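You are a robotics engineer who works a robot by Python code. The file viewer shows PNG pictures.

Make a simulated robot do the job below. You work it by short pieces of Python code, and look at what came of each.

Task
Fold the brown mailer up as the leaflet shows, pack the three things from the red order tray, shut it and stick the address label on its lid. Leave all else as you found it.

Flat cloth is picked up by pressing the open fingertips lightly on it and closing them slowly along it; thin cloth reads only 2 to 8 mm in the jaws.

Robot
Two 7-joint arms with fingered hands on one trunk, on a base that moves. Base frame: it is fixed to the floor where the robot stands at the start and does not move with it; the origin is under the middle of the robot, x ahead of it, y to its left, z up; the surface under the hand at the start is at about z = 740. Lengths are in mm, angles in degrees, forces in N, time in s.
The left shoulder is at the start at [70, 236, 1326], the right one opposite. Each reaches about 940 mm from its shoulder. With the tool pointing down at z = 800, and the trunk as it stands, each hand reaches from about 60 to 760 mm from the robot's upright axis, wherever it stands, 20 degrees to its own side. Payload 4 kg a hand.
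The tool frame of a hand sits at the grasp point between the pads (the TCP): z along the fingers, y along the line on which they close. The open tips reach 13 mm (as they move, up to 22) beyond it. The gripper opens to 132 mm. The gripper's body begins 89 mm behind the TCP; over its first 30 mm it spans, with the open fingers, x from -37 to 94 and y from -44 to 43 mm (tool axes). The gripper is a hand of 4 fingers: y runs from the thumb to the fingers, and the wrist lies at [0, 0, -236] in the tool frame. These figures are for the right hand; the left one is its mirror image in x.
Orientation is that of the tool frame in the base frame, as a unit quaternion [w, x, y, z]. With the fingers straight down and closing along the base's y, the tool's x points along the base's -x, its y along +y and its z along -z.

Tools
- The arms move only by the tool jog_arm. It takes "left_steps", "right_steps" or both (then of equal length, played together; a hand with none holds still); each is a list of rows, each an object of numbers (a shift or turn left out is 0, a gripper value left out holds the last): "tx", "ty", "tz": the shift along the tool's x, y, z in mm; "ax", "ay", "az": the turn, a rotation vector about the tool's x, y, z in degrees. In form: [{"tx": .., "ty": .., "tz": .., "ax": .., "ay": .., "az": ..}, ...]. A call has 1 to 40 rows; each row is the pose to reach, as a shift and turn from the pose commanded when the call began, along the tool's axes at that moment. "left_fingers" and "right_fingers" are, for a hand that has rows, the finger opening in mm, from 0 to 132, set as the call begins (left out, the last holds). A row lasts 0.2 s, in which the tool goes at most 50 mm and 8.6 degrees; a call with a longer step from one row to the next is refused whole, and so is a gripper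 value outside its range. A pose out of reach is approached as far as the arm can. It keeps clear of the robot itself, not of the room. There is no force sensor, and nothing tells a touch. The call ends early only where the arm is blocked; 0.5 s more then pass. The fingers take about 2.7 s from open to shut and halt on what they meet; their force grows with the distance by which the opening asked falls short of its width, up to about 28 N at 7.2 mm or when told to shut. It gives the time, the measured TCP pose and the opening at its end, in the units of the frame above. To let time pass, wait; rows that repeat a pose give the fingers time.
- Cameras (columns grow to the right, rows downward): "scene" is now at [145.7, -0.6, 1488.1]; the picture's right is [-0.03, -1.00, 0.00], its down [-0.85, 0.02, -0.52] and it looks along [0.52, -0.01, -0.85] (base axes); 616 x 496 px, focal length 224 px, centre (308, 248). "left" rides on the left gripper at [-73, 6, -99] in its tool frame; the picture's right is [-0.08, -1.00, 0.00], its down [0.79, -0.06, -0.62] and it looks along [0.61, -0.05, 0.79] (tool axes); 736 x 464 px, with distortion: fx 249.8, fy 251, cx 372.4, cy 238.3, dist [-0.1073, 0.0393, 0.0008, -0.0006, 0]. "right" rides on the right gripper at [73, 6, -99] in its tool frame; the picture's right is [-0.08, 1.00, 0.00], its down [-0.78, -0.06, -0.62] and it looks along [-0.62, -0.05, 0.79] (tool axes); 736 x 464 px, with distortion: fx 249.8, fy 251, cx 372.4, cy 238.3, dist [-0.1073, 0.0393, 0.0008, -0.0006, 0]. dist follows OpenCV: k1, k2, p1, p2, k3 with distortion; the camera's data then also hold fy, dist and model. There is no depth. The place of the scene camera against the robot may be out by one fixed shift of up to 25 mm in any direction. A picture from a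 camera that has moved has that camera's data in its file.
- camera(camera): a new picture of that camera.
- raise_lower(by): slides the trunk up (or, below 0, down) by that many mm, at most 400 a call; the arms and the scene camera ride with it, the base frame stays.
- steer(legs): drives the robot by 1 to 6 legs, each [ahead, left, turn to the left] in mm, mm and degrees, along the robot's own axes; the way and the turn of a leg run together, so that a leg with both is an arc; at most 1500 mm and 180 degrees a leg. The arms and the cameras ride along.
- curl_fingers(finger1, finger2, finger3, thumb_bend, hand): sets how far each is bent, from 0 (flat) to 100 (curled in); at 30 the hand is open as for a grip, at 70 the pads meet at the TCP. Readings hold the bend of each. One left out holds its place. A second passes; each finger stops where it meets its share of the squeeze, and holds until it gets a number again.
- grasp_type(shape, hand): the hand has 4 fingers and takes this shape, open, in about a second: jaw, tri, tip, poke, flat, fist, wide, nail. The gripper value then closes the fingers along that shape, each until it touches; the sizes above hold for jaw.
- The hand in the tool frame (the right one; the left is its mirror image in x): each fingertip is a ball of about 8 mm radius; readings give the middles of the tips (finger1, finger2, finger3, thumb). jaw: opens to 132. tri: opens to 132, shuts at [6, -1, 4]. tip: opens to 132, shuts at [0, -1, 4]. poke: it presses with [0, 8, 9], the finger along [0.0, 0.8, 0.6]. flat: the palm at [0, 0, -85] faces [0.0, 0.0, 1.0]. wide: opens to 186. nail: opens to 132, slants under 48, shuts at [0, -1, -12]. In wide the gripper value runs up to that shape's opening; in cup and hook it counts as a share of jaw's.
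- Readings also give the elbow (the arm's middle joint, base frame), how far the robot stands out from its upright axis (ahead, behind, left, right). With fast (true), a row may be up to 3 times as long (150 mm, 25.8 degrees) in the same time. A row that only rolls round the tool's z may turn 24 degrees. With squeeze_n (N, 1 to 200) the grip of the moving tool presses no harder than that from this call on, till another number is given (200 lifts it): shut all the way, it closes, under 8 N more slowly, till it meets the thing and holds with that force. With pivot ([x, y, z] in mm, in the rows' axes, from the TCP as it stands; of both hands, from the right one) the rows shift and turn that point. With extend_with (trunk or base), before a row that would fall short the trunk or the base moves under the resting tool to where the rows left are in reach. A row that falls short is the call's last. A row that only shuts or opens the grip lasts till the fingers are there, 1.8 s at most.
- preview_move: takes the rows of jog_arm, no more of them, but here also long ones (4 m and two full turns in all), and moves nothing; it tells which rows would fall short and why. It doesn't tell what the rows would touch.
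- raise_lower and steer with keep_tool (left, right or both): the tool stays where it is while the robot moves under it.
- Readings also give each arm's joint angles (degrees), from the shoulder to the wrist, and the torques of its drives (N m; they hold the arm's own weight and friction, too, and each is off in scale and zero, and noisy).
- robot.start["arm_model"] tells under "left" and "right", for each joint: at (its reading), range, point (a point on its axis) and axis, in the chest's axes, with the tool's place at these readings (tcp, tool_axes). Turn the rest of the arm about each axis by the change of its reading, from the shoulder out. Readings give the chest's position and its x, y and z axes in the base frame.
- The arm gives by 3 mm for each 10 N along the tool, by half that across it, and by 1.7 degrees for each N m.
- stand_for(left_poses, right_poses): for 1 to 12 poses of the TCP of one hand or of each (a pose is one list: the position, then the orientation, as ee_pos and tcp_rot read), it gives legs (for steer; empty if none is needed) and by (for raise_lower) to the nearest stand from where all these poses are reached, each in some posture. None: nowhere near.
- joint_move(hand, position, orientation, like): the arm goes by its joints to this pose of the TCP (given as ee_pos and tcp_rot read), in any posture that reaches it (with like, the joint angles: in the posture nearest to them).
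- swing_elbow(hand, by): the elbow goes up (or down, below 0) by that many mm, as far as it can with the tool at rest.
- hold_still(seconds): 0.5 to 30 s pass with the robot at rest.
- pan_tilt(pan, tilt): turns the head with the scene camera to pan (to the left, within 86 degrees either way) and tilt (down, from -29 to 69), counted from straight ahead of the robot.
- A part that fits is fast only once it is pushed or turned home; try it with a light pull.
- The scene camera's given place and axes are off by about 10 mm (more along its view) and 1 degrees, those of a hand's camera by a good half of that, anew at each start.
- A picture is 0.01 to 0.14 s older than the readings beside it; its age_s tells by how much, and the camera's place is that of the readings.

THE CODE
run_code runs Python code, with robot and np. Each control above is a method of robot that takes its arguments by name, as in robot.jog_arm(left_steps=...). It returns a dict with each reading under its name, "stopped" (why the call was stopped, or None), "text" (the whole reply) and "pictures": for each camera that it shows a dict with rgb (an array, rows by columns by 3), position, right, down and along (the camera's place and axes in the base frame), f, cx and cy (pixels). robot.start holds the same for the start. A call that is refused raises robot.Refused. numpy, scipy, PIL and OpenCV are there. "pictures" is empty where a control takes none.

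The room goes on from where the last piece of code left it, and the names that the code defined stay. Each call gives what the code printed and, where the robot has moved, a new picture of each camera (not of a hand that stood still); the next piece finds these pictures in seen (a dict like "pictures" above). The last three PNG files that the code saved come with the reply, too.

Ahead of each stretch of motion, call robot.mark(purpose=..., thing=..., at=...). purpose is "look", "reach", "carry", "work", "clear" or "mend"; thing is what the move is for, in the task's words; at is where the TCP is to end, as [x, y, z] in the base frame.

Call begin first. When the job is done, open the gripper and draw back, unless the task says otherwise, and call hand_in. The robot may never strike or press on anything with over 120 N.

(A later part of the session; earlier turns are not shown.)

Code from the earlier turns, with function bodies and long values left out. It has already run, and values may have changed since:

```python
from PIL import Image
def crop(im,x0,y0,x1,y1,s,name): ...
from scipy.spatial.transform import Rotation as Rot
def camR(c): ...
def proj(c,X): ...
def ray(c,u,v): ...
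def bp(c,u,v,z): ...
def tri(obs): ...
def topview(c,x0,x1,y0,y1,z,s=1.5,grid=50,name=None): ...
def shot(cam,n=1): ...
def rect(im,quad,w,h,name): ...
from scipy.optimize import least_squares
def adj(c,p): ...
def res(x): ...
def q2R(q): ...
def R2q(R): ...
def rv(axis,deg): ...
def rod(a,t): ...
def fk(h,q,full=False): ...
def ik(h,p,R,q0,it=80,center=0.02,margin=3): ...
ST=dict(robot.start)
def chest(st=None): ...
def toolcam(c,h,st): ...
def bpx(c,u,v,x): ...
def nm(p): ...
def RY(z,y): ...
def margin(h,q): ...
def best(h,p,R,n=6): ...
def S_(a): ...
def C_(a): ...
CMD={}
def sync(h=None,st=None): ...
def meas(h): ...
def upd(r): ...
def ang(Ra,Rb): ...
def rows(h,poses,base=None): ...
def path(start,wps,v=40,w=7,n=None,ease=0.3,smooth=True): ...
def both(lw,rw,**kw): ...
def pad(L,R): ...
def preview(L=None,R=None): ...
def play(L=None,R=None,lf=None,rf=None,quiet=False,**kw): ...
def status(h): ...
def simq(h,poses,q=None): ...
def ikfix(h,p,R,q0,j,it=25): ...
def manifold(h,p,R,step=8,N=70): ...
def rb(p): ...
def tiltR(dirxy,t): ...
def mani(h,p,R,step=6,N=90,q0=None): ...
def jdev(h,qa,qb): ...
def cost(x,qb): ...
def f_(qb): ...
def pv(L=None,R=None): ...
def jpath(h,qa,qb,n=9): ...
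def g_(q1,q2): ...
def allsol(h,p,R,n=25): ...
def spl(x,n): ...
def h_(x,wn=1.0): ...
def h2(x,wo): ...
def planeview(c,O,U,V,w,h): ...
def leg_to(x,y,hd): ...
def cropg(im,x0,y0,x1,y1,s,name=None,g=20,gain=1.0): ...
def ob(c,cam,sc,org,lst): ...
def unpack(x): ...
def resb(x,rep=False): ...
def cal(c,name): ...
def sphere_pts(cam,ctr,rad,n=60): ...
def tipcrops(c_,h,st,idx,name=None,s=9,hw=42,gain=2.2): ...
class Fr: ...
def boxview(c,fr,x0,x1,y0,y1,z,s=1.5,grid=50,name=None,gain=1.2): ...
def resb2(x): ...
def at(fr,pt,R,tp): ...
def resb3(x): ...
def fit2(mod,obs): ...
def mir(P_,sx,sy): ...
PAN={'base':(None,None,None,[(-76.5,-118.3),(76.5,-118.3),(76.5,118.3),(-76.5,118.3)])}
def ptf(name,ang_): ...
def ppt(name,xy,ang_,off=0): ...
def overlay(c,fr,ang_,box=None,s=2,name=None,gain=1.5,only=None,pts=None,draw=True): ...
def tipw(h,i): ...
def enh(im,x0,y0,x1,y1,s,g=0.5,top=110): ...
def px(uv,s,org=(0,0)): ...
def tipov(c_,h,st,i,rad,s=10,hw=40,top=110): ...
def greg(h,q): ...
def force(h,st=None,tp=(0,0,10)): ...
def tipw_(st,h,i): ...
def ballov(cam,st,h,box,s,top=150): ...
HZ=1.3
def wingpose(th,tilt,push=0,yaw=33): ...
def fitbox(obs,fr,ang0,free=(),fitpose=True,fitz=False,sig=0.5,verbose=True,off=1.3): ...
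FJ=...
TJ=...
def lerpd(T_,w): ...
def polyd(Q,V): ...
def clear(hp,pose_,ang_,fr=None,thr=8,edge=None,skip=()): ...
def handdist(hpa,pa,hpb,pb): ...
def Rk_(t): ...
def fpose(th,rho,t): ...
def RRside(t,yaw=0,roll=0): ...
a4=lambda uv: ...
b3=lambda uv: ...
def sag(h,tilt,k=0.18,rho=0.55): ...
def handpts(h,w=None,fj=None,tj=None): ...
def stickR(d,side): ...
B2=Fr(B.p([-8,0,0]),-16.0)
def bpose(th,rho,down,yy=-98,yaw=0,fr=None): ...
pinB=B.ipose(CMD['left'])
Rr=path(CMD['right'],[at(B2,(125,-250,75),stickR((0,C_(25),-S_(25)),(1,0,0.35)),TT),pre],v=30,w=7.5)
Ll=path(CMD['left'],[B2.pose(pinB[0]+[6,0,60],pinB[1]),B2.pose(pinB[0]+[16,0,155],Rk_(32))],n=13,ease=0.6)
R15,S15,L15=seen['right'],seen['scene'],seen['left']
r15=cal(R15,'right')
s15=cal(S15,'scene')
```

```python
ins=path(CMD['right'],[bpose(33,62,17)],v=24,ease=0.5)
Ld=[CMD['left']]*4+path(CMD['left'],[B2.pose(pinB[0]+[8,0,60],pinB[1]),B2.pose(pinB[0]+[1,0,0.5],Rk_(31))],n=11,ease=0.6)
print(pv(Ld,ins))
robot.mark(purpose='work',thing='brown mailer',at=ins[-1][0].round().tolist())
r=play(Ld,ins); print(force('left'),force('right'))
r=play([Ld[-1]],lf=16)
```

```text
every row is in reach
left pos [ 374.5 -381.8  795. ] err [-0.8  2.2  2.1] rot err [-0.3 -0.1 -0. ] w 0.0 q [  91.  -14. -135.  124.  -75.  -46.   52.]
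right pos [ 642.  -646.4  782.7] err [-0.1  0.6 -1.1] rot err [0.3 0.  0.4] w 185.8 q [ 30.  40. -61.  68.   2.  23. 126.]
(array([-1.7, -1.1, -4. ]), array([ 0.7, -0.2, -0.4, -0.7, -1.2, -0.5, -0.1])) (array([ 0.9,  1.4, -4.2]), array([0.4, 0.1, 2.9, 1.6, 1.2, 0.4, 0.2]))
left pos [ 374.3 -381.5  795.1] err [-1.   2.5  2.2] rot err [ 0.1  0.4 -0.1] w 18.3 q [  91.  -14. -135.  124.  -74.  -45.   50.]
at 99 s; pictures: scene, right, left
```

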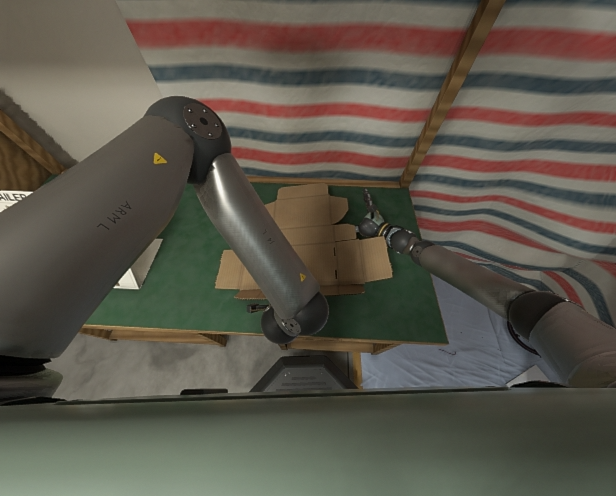

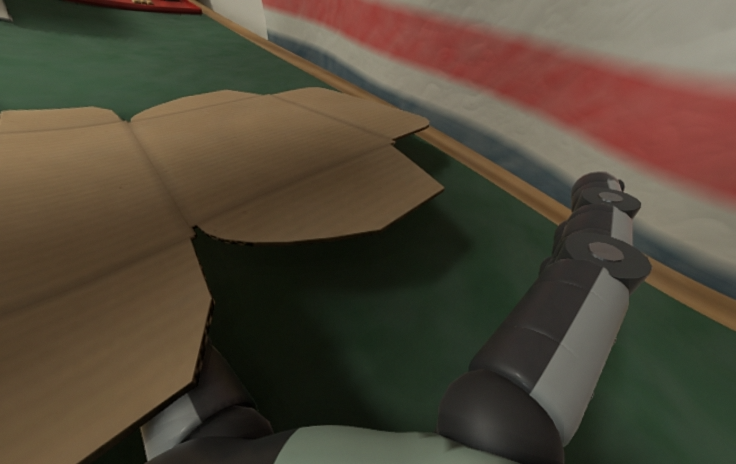

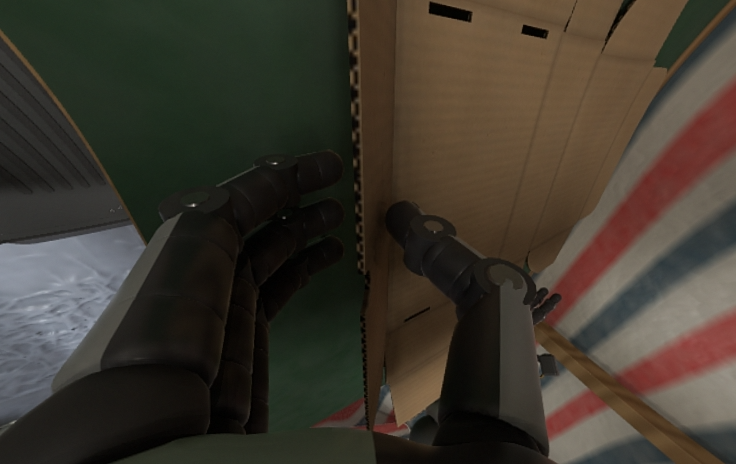

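```python
import inspect
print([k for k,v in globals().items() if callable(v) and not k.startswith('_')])
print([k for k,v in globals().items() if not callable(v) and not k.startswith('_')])
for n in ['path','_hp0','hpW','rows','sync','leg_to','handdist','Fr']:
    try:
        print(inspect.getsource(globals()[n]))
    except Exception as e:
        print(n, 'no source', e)
print(PAN)
for k in ('scene','left','right'):
    Image.fromarray(seen[k]['rgb']).resize((seen[k]['rgb'].shape[1]*2,seen[k]['rgb'].shape[0]*2),Image.BICUBIC).save(k+'.png')
```

```text
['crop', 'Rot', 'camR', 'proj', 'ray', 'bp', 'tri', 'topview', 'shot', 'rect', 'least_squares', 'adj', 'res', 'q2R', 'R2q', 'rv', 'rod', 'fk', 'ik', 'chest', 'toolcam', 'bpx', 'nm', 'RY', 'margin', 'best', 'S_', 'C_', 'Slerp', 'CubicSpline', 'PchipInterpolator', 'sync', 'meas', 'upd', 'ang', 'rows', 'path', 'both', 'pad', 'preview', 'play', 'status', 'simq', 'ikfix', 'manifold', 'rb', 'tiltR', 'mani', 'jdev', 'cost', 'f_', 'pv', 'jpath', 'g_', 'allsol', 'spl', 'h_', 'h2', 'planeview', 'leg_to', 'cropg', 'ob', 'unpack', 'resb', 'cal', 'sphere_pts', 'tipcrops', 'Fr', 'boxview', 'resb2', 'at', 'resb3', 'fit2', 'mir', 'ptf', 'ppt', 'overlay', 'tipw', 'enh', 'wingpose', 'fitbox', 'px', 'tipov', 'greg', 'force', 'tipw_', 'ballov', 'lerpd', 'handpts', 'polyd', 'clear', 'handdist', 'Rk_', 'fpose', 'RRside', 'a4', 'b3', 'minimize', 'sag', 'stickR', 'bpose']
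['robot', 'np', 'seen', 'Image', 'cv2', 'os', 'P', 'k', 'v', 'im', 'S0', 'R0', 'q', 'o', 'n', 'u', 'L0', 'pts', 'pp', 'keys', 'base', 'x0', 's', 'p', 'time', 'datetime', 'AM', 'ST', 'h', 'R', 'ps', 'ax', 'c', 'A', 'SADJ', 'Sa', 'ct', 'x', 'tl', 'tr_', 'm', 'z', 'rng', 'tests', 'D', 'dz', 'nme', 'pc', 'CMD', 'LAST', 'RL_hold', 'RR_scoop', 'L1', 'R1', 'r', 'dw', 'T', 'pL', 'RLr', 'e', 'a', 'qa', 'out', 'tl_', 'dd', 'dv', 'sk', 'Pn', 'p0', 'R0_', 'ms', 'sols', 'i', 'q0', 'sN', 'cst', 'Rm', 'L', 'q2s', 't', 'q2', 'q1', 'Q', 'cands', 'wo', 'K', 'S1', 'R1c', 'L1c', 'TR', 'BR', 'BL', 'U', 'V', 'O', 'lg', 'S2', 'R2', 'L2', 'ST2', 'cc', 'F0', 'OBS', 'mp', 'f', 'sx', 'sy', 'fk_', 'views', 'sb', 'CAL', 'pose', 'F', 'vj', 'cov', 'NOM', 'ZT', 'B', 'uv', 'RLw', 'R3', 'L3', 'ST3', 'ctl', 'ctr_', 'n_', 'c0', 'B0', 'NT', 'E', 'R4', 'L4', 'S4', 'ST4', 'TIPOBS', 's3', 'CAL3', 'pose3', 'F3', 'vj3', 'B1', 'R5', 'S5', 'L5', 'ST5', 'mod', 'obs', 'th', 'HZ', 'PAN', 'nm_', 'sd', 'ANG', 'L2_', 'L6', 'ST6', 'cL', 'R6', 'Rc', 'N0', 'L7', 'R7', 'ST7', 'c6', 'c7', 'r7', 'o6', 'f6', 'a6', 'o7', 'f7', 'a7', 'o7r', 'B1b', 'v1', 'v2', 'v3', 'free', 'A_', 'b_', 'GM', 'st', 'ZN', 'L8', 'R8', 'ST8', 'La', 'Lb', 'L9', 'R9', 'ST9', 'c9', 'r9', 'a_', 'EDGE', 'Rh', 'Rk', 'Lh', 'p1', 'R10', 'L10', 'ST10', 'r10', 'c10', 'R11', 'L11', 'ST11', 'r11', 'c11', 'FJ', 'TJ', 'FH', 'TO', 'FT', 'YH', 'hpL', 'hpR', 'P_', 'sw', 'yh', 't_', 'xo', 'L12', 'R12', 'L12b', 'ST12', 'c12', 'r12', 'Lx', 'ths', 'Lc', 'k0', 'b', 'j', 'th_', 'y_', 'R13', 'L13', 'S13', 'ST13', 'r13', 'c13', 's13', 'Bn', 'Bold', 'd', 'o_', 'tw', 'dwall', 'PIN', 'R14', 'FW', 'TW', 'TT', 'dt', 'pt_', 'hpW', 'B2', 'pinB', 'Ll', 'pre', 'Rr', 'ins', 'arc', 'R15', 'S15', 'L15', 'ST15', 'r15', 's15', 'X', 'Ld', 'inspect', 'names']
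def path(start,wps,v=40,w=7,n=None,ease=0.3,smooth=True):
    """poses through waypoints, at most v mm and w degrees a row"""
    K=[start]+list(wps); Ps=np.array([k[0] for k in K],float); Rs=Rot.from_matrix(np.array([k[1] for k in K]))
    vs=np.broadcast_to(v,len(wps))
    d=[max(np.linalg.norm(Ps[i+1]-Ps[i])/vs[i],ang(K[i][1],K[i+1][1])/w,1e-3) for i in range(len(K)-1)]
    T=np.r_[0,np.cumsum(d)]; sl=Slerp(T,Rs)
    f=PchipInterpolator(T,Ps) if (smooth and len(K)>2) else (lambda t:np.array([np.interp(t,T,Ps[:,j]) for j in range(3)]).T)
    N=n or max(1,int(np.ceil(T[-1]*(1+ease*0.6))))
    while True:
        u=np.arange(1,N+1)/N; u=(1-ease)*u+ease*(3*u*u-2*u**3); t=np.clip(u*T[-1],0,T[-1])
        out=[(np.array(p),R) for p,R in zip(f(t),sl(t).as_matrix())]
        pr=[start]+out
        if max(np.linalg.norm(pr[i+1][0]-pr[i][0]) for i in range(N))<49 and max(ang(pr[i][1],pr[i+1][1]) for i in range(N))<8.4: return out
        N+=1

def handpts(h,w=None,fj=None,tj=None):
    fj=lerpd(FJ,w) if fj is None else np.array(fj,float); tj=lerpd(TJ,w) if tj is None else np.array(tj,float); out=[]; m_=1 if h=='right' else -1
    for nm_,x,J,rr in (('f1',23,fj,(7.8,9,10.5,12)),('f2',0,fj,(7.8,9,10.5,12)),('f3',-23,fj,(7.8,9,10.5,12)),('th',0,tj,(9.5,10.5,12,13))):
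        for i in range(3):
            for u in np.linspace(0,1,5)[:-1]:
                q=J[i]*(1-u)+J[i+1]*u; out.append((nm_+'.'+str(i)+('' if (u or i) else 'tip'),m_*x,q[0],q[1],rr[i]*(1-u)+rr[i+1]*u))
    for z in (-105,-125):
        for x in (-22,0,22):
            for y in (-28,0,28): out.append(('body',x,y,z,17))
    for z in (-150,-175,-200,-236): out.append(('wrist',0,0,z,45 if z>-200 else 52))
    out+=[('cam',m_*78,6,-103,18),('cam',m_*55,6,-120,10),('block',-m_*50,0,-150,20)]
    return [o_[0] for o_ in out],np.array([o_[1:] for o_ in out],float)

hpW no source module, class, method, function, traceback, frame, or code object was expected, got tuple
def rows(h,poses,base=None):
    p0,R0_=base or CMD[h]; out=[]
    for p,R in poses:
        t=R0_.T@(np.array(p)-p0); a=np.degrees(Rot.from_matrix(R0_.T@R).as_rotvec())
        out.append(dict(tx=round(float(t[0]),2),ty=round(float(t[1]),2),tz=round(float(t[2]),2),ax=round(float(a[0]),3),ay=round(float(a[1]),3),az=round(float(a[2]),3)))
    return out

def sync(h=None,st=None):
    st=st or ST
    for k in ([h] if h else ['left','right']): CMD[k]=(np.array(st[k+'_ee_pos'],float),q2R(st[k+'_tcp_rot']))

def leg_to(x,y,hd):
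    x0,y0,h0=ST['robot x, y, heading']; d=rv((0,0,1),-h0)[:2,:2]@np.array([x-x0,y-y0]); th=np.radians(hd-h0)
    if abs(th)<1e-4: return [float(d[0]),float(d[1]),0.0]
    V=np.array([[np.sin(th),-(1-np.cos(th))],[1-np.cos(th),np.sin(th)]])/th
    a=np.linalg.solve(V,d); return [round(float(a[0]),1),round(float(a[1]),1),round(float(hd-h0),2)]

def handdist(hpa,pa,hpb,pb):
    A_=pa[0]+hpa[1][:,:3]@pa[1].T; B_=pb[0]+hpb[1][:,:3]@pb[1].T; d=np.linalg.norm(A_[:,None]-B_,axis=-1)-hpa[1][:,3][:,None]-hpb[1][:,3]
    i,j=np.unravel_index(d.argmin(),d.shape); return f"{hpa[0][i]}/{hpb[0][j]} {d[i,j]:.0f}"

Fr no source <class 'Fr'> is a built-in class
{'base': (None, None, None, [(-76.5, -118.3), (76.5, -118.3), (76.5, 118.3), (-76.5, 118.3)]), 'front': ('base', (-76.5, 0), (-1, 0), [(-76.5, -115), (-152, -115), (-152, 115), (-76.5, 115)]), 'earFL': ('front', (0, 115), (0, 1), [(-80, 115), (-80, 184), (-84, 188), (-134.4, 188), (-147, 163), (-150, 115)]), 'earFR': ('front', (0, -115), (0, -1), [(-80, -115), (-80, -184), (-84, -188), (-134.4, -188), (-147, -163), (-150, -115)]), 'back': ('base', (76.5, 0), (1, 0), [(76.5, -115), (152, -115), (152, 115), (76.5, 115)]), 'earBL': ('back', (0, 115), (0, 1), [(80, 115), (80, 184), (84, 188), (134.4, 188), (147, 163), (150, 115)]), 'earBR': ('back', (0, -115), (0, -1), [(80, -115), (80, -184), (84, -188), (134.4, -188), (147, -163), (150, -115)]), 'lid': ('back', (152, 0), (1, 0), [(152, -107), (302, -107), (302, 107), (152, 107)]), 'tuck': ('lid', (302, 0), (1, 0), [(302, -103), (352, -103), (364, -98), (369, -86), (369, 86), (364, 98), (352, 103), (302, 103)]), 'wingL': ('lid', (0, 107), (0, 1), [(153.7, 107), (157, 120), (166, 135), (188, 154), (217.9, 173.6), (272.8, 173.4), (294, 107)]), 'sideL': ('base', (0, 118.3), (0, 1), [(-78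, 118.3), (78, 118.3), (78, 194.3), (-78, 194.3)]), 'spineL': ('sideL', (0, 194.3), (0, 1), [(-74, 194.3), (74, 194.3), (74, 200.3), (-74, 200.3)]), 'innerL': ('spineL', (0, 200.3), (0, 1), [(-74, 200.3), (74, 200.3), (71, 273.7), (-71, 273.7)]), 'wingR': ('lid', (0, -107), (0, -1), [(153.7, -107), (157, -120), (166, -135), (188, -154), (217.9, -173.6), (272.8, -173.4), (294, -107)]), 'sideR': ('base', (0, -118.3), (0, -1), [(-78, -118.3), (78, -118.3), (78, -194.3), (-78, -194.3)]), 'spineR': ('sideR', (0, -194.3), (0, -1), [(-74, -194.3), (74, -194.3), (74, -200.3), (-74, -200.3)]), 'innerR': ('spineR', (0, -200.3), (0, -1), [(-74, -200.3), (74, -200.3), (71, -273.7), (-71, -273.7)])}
at 99 s; pictures: scene.png, left.png, right.png
```

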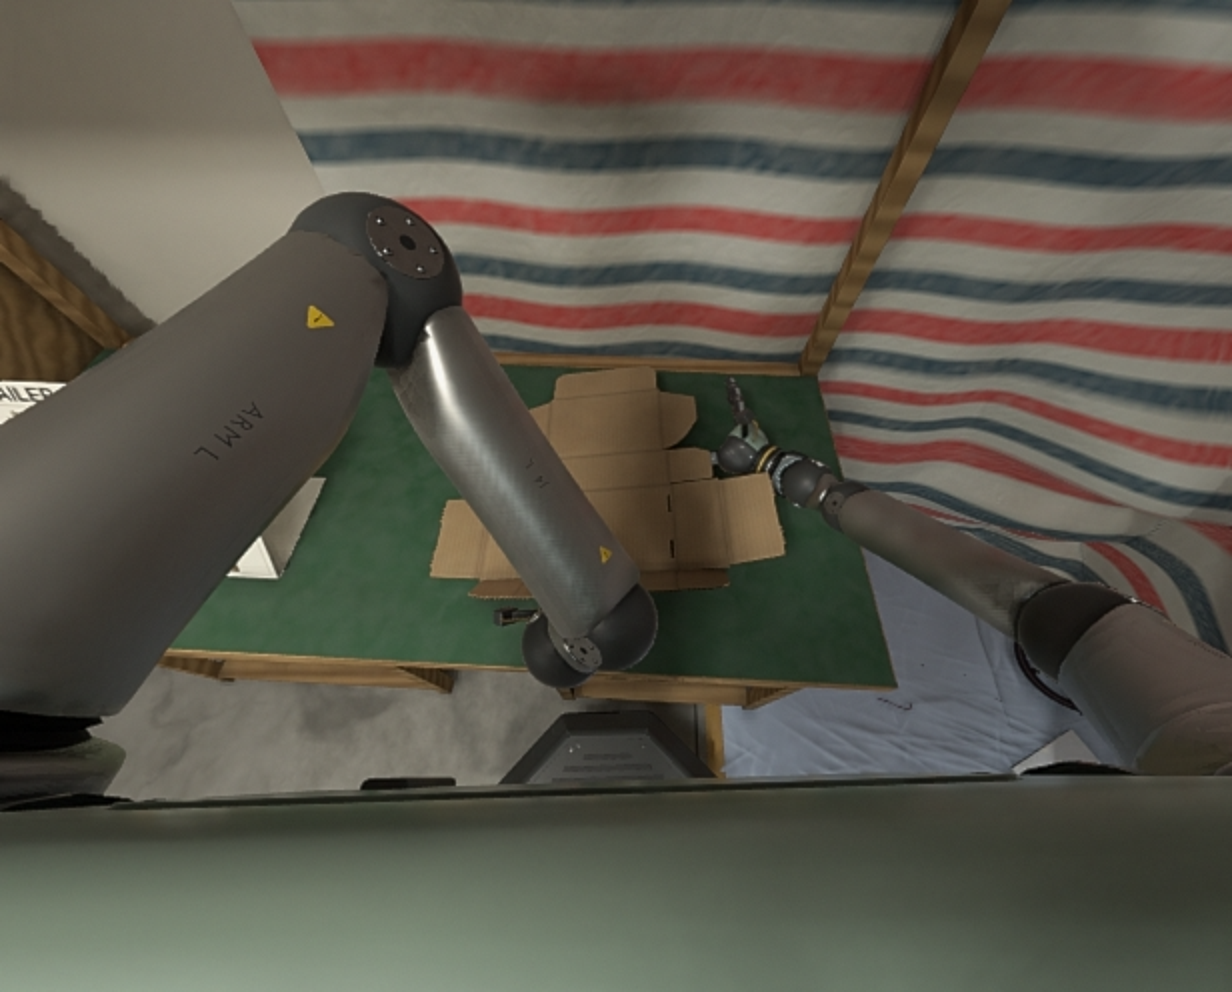

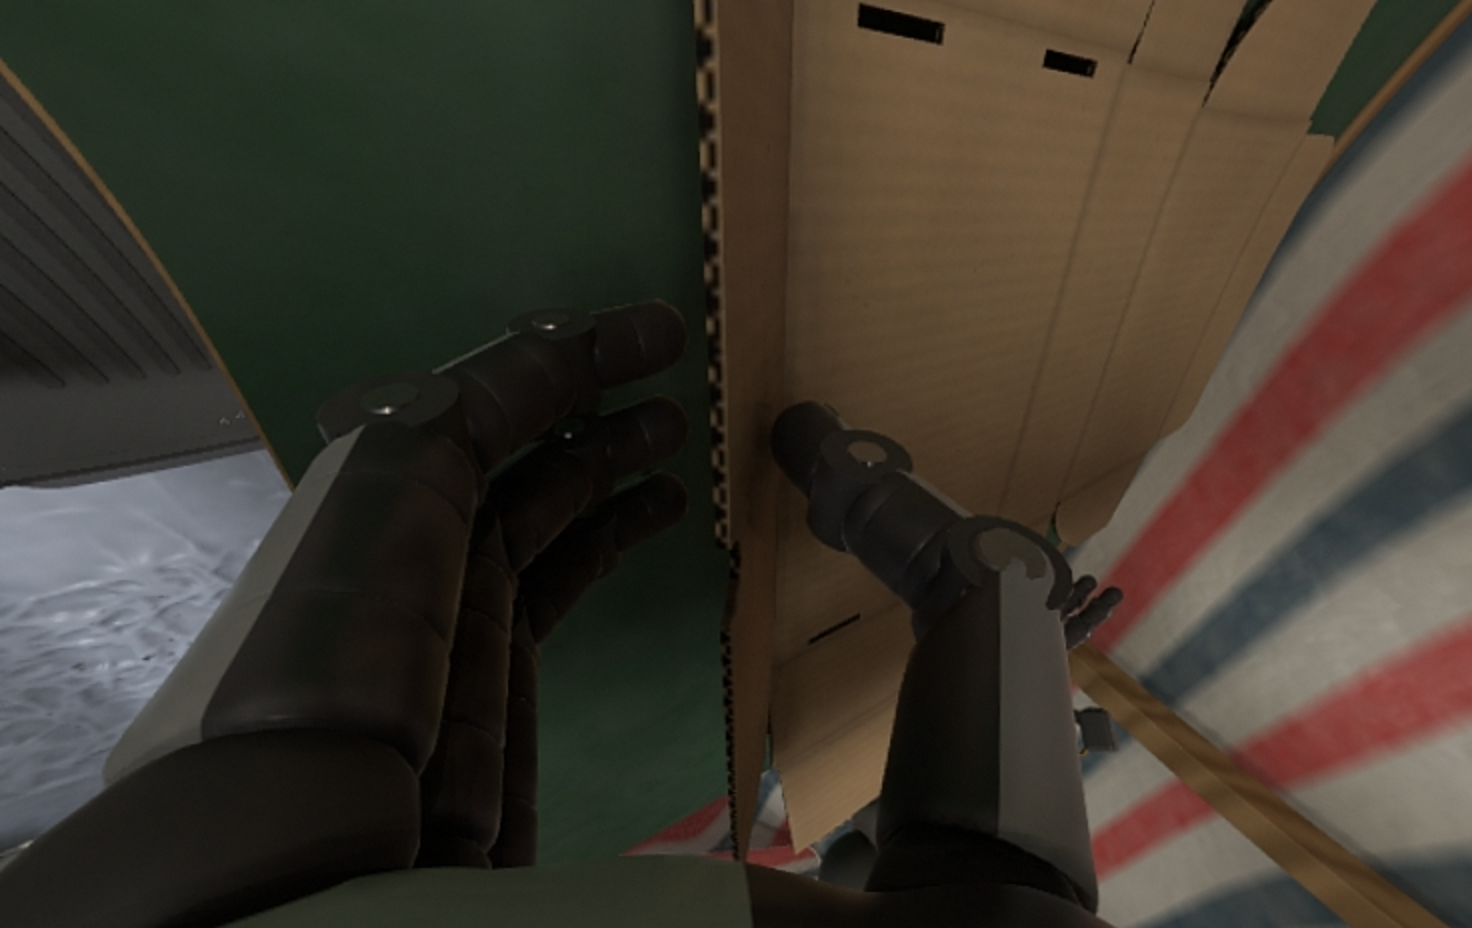

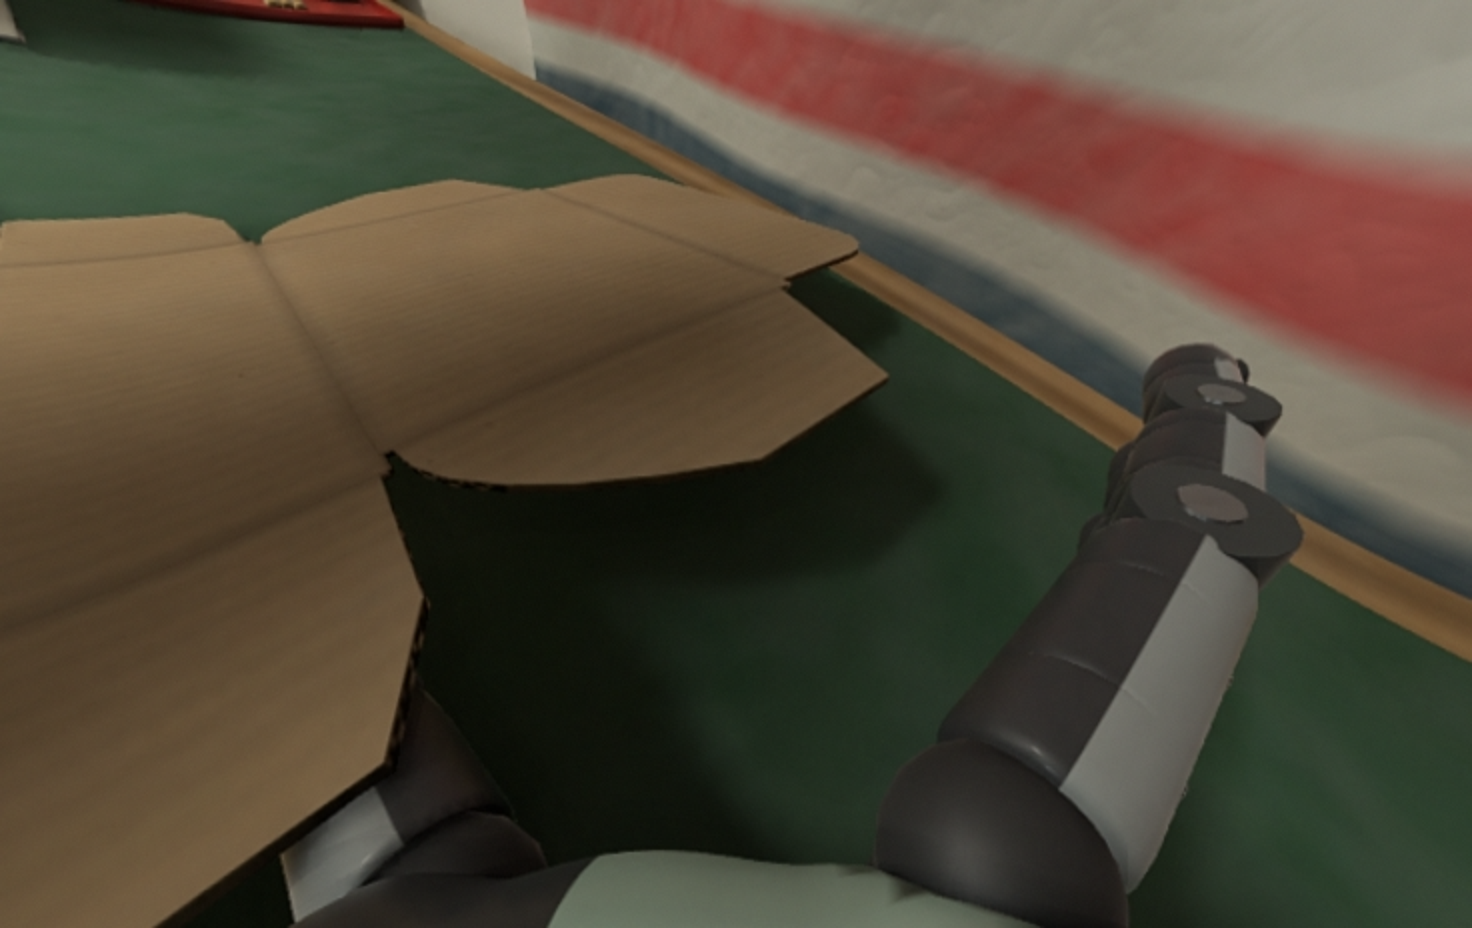

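```python
B=B2
print(B2.p([0,0,0]),B2.hd, ST['robot x, y, heading'])
print(ST['left_fingertips'], ST['left_gripper_width'])
print(FJ.keys() if hasattr(FJ,'keys') else FJ); print(FJ); print(TJ)
hp=handpts('left',16)
def Ry_(t,roll=0): return rv((1,0,0),roll)@RY((S_(t),0,-C_(t)),(0,-1,0))
f1=np.array(ST['left_fingertips'][0],float)
def lidback(pose,hp,th):
    for b in range(0,91,2):
        s=clear(hp,pose,dict(back=th,lid=-b),B2,thr=0,skip=('base','front','earFL','earFR','sideL','sideR','spineL','spineR','innerL','innerR'))
        names,Q=hp; p,Rm=B2.ipose(pose); W=p+Q[:,:3]@Rm.T
        Rp,tp=ptf('lid',dict(back=th,lid=-b)); Lq=(W-tp)@Rp
        m=(Lq[:,0]>152)&(Lq[:,0]<375)
        if (Lq[m,2]-HZ-1.3-Q[m,3]).min()>0: return b
for t in (10,15,20,25,30):
    for cx in (-45,-35,-25):
        P_=at(B2,[cx,-15,2.6+7.8],Ry_(t),f1)
        print(t,cx,clear(hp,P_,dict(front=54,back=150,lid=-80),B2,thr=10,skip=('base',)),'| lid back',lidback(P_,hp,150),lidback(P_,hp,135))
```

```text
[ 474.6 -438.5  740.6] -16.0 [14.9, -321.8, -13.5]
[[-22.9, 16.6, 5.2], [0.6, 15.8, 5.0], [23.6, 15.3, 5.0], [0.0, -19.9, 2.8]] 18.3
dict_keys([12, 104, 132])
{12: [(14.5, 5.1), (29.7, -10.9), (42.4, -42.9), (27, -92)], 104: [(60, 5), (65.9, -17), (61.4, -51.3), (27, -92)], 132: [(74, 5), (67.8, -20), (56.3, -53.7), (27, -92)]}
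{12: [(-15.2, 3.1), (-26.3, -15.4), (-47.5, -42.2), (-30, -92)], 104: [(-60, 3.6), (-66.2, -15.3), (-64.5, -50), (-30, -92)], 132: [(-75.5, 4.3), (-69.7, -20.4), (-56.9, -49.8), (-30, -92)]}
10 -45 back:f3.1 4+, lid:f3.1 4+, table:f1.0tip 3 | lid back 64 42
10 -35 back:f3.1 -5-, lid:f3.1 -5+, table:f1.0tip 3 | lid back None 48
10 -25 back:f3.1 -9+, lid:f3.1 -10+, table:f1.0tip 3 | lid back None 66
15 -45 back:f3.0 6+, lid:f3.0 6+, table:f1.0tip 3 | lid back 58 36
15 -35 back:f3.1 -4+, lid:f3.1 -4+, table:f1.0tip 3 | lid back None 42
15 -25 back:f3.1 -9-, lid:f3.1 -10+, table:f1.0tip 3 | lid back None 46
20 -45 back:f3.0 7+, lid:f3.0 7+, table:f1.0tip 3 | lid back 52 30
20 -35 back:f3.0 -3+, lid:f3.0 -3+, table:f1.0tip 3 | lid back 76 34
20 -25 back:f3.0 -10-, lid:f3.1 -10-, table:f1.0tip 3 | lid back None 40
25 -45 back:f3.0 8+, lid:f3.0 8+, table:f1.0tip 3 | lid back 46 24
25 -35 front:cam 6+, back:f3.0 -2+, lid:f3.0 -2+, table:f1.0tip 3 | lid back 72 28
25 -25 front:cam 3+, back:f3.0 -9+, lid:f3.0 -10+, table:f1.0tip 3 | lid back None 34
30 -45 back:f3.0tip 8+, lid:f3.0tip 8+, table:f1.0tip 3 | lid back 42 18
30 -35 front:cam 2-, back:f3.0 -1+, lid:f3.0 -1+, table:f1.0tip 3 | lid back 48 22
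30 -25 front:cam -4+, back:f3.0 -8+, lid:f3.0 -9+, table:f1.0tip 3 | lid back None 28
at 99 s; pictures: none, as the robot has not moved
```

```python
class F6:
    def __init__(s,o,R): s.o=np.array(o,float); s.R=np.array(R,float); s.hd=float(np.degrees(np.arctan2(s.R[1,0],s.R[0,0])))
    def p(s,x): return s.o+np.asarray(x,float)@s.R.T
    def inv(s,w): return (np.asarray(w,float)-s.o)@s.R
    def pose(s,p,R): return (s.p(p),s.R@R)
    def ipose(s,P): return (s.inv(P[0]),s.R.T@P[1])
    def moved(s,t=(0,0,0),r=(0,0,0),piv=(0,0,0)):
        Rl=Rot.from_rotvec(np.radians(r)).as_matrix(); piv=np.array(piv,float)
        return F6(s.p(piv+np.array(t,float)-Rl@piv),s.R@Rl)
def flat(o,hd): return F6(o,rv((0,0,1),hd))
B2=flat(B2.p([0,0,0]),B2.hd); B=B2
Bt=B2.moved(r=(0,-10,0),piv=(-76.5,0,0))
cl=cal(seen['left'],'left'); cr=cal(seen['right'],'right'); cs=cal(seen['scene'],'scene')
overlay(cl,Bt,dict(front=60),name='a.png'); overlay(cr,Bt,dict(front=60),name='b.png'); overlay(cs,Bt,dict(front=60),box=(190,160,430,330),s=5,name='c.png')
```

```text
at 99 s; pictures: a.png, b.png, c.png
```

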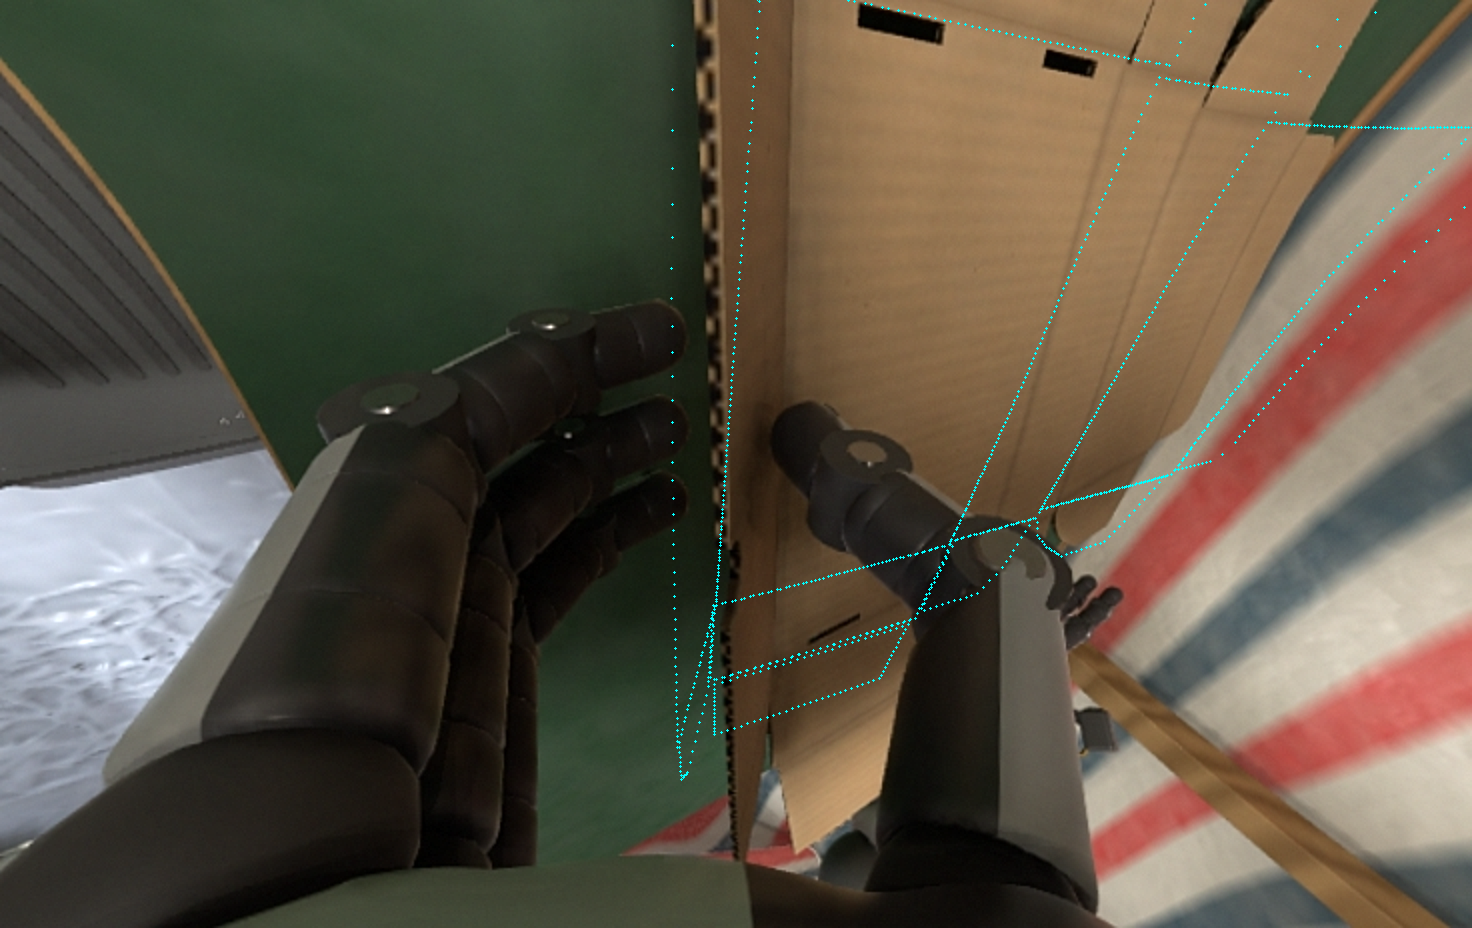

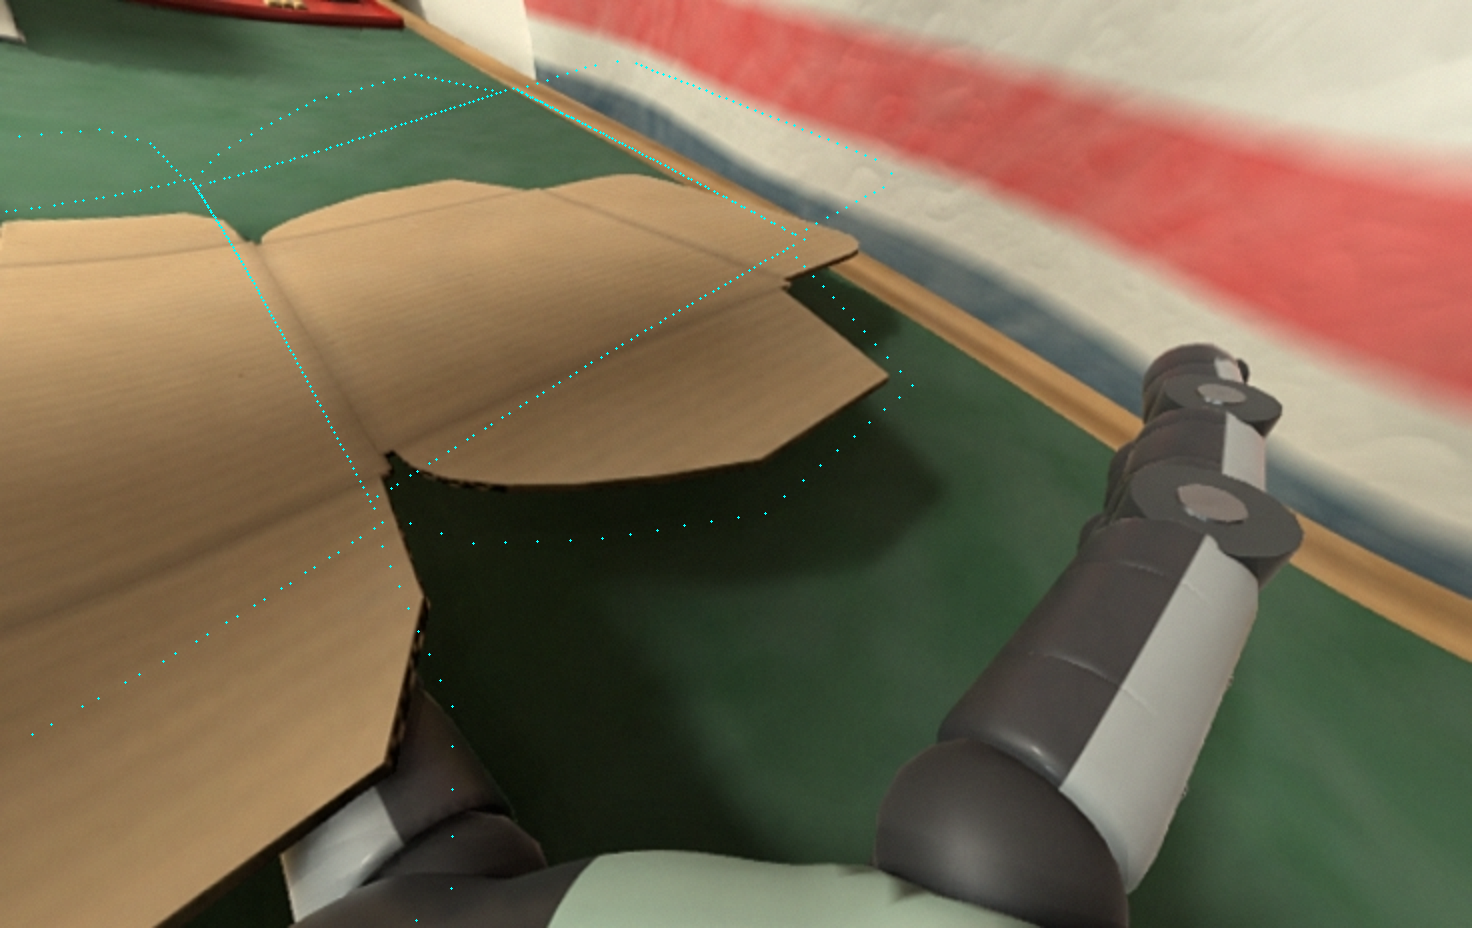

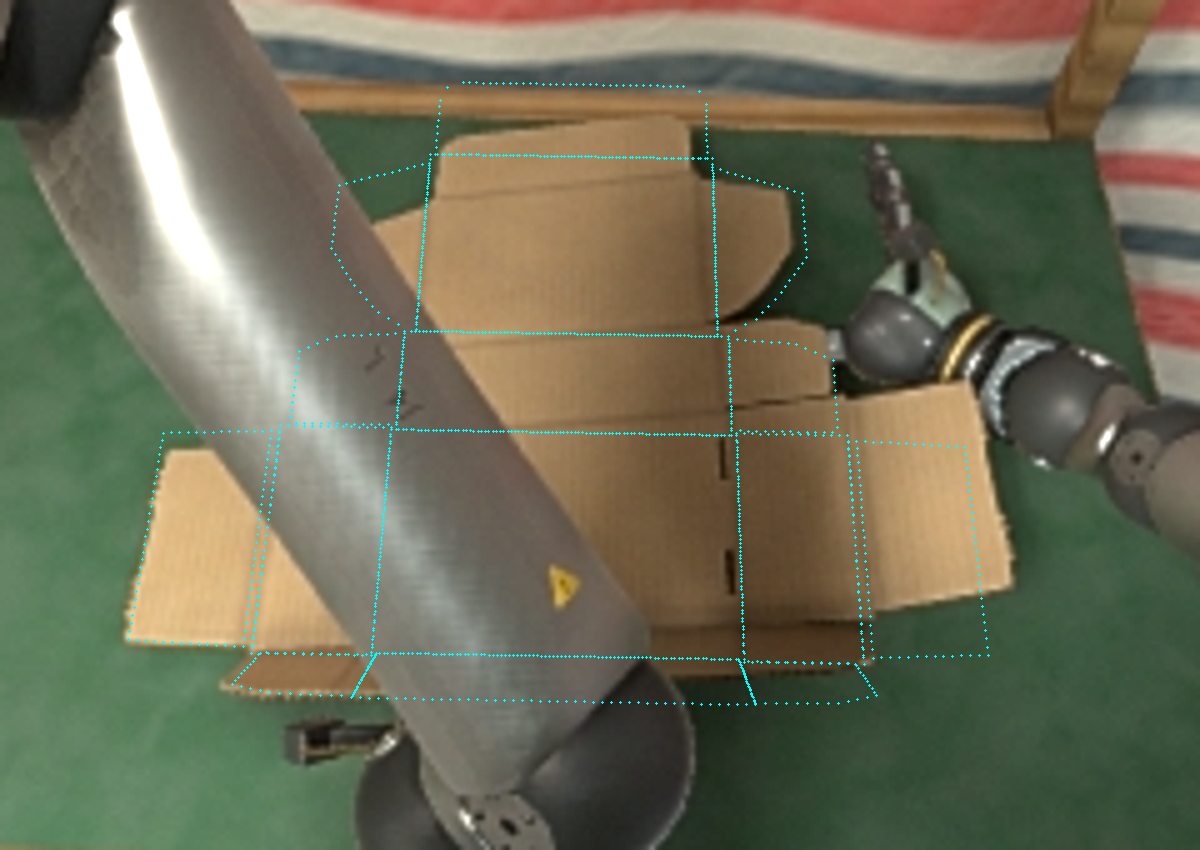

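```python
def fit6(obs,fr,ang0,free=(),w=(30,30,30,15,15,15),verbose=True,off=1.3,sa=30):
    def mk(x):
        a=dict(ang0); a.update(zip(free,x[6:])); return fr.moved(x[:3],x[3:6]),a
    def rs(x):
        f,a=mk(x); r=[]
        for o_ in obs:
            c_,pn,xy,uv=o_[:4]; r+=list((proj(c_,f.p(ppt(pn,xy,a,o_[4] if len(o_)>4 else off)))-uv)/0.7)
        return np.r_[r,x[:6]/np.array(w),[(v-ang0.get(k,0))/sa for k,v in zip(free,x[6:])]]
    s_=least_squares(rs,np.r_[np.zeros(6),[ang0.get(k,0) for k in free]],loss='soft_l1'); f,a=mk(s_.x)
    if verbose: print('shift',s_.x[:6].round(1).tolist(),{k:round(float(a[k]),1) for k in free},'\nres',(rs(s_.x)[:2*len(obs)]*0.7).round(1).tolist())
    return f,a
def O2(c,lst,s=2,org=(0,0)): return [(c,l[0],l[1],np.array(l[2])/s+org)+tuple(l[3:]) for l in lst]
obs=O2(cl,[('base',(-40.65,112),(901,25)),('base',(40.65,112),(1070,63)),('base',(78.5,116),(1131,63)),('base',(-40.65,-112),(834,629)),('front',(-152,11),(730,545),0),('innerR',(-71,-273.7),(796,850))])
obs+=O2(cr,[('lid',(153.7,-107),(393,452)),('wingR',(217.9,-173.6),(762,459)),('wingR',(272.8,-173.4),(887,377)),('wingR',(294,-107),(785,287)),('earBR',(147,-163),(423,597)),('earBR',(134.4,-188),(388,762)),('lid',(153,108),(255,243))])
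obs+=O2(cs,[('innerR',(71,-273.7),(968,380)),('innerR',(-71,-273.7),(1012,587)),('innerL',(71,273.7),(168,451)),('innerL',(-71,273.7),(124,640)),('base',(40.65,-112),(723,458)),('base',(-40.65,-112),(730,572)),('earFL',(-134.4,188),(222,687))],5,(190,160))
Bt,At=fit6(obs,B2,dict(front=55),free=('front','back','lid','sideL','sideR','earBR'))
for k,xy in (('base',(-76.5,118)),('base',(76.5,118)),('base',(-76.5,-118)),('base',(76.5,-118)),('innerL',(-71,273)),('innerL',(71,273)),('innerR',(-71,-273)),('innerR',(71,-273)),('front',(-152,25)),('tuck',(369,86))):
    print(k,xy,B2.inv(Bt.p(ppt(k,xy,At,-1.3))).round(1))
overlay(cl,Bt,At,name='a.png'); overlay(cr,Bt,At,name='b.png'); overlay(cs,Bt,At,box=(190,160,430,330),s=5,name='c.png')
```

```text
shift [2.4, 4.5, 26.6, -8.6, -0.4, 0.6] {'front': 49.6, 'back': -0.1, 'lid': -1.0, 'sideL': 5.1, 'sideR': 9.2, 'earBR': 7.9} 
res [-0.3, -0.7, -0.0, -0.2, -0.2, -1.1, -0.8, -1.5, -0.1, 1.2, -1.5, 0.9, -2.3, -0.5, 2.2, 1.7, 4.1, -0.4, -3.4, 0.1, 2.1, -0.7, -0.1, 0.1, 0.7, 0.2, 0.6, 0.3, 0.3, 0.3, 0.3, -0.5, 0.2, 0.0, -0.0, 0.3, 0.0, 0.2, -0.3, -0.8]
base (-76.5, 118) [-75.2 120.3   8.5]
base (76.5, 118) [ 77.8 122.    9.5]
base (-76.5, -118) [ -73.  -113.    43.8]
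base (76.5, -118) [  80.  -111.4   44.7]
innerL (-71, 273) [-71.3 275.2  -0.8]
innerL (71, 273) [ 70.7 276.7   0.1]
innerR (-71, -273) [ -66.2 -260.7   91.3]
innerR (71, -273) [  75.8 -259.2   92.2]
front (-152, 25) [-124.7   36.5   79.4]
tuck (369, 86) [370.5  92.8  11.7]
at 99 s; pictures: a.png, b.png, c.png
```

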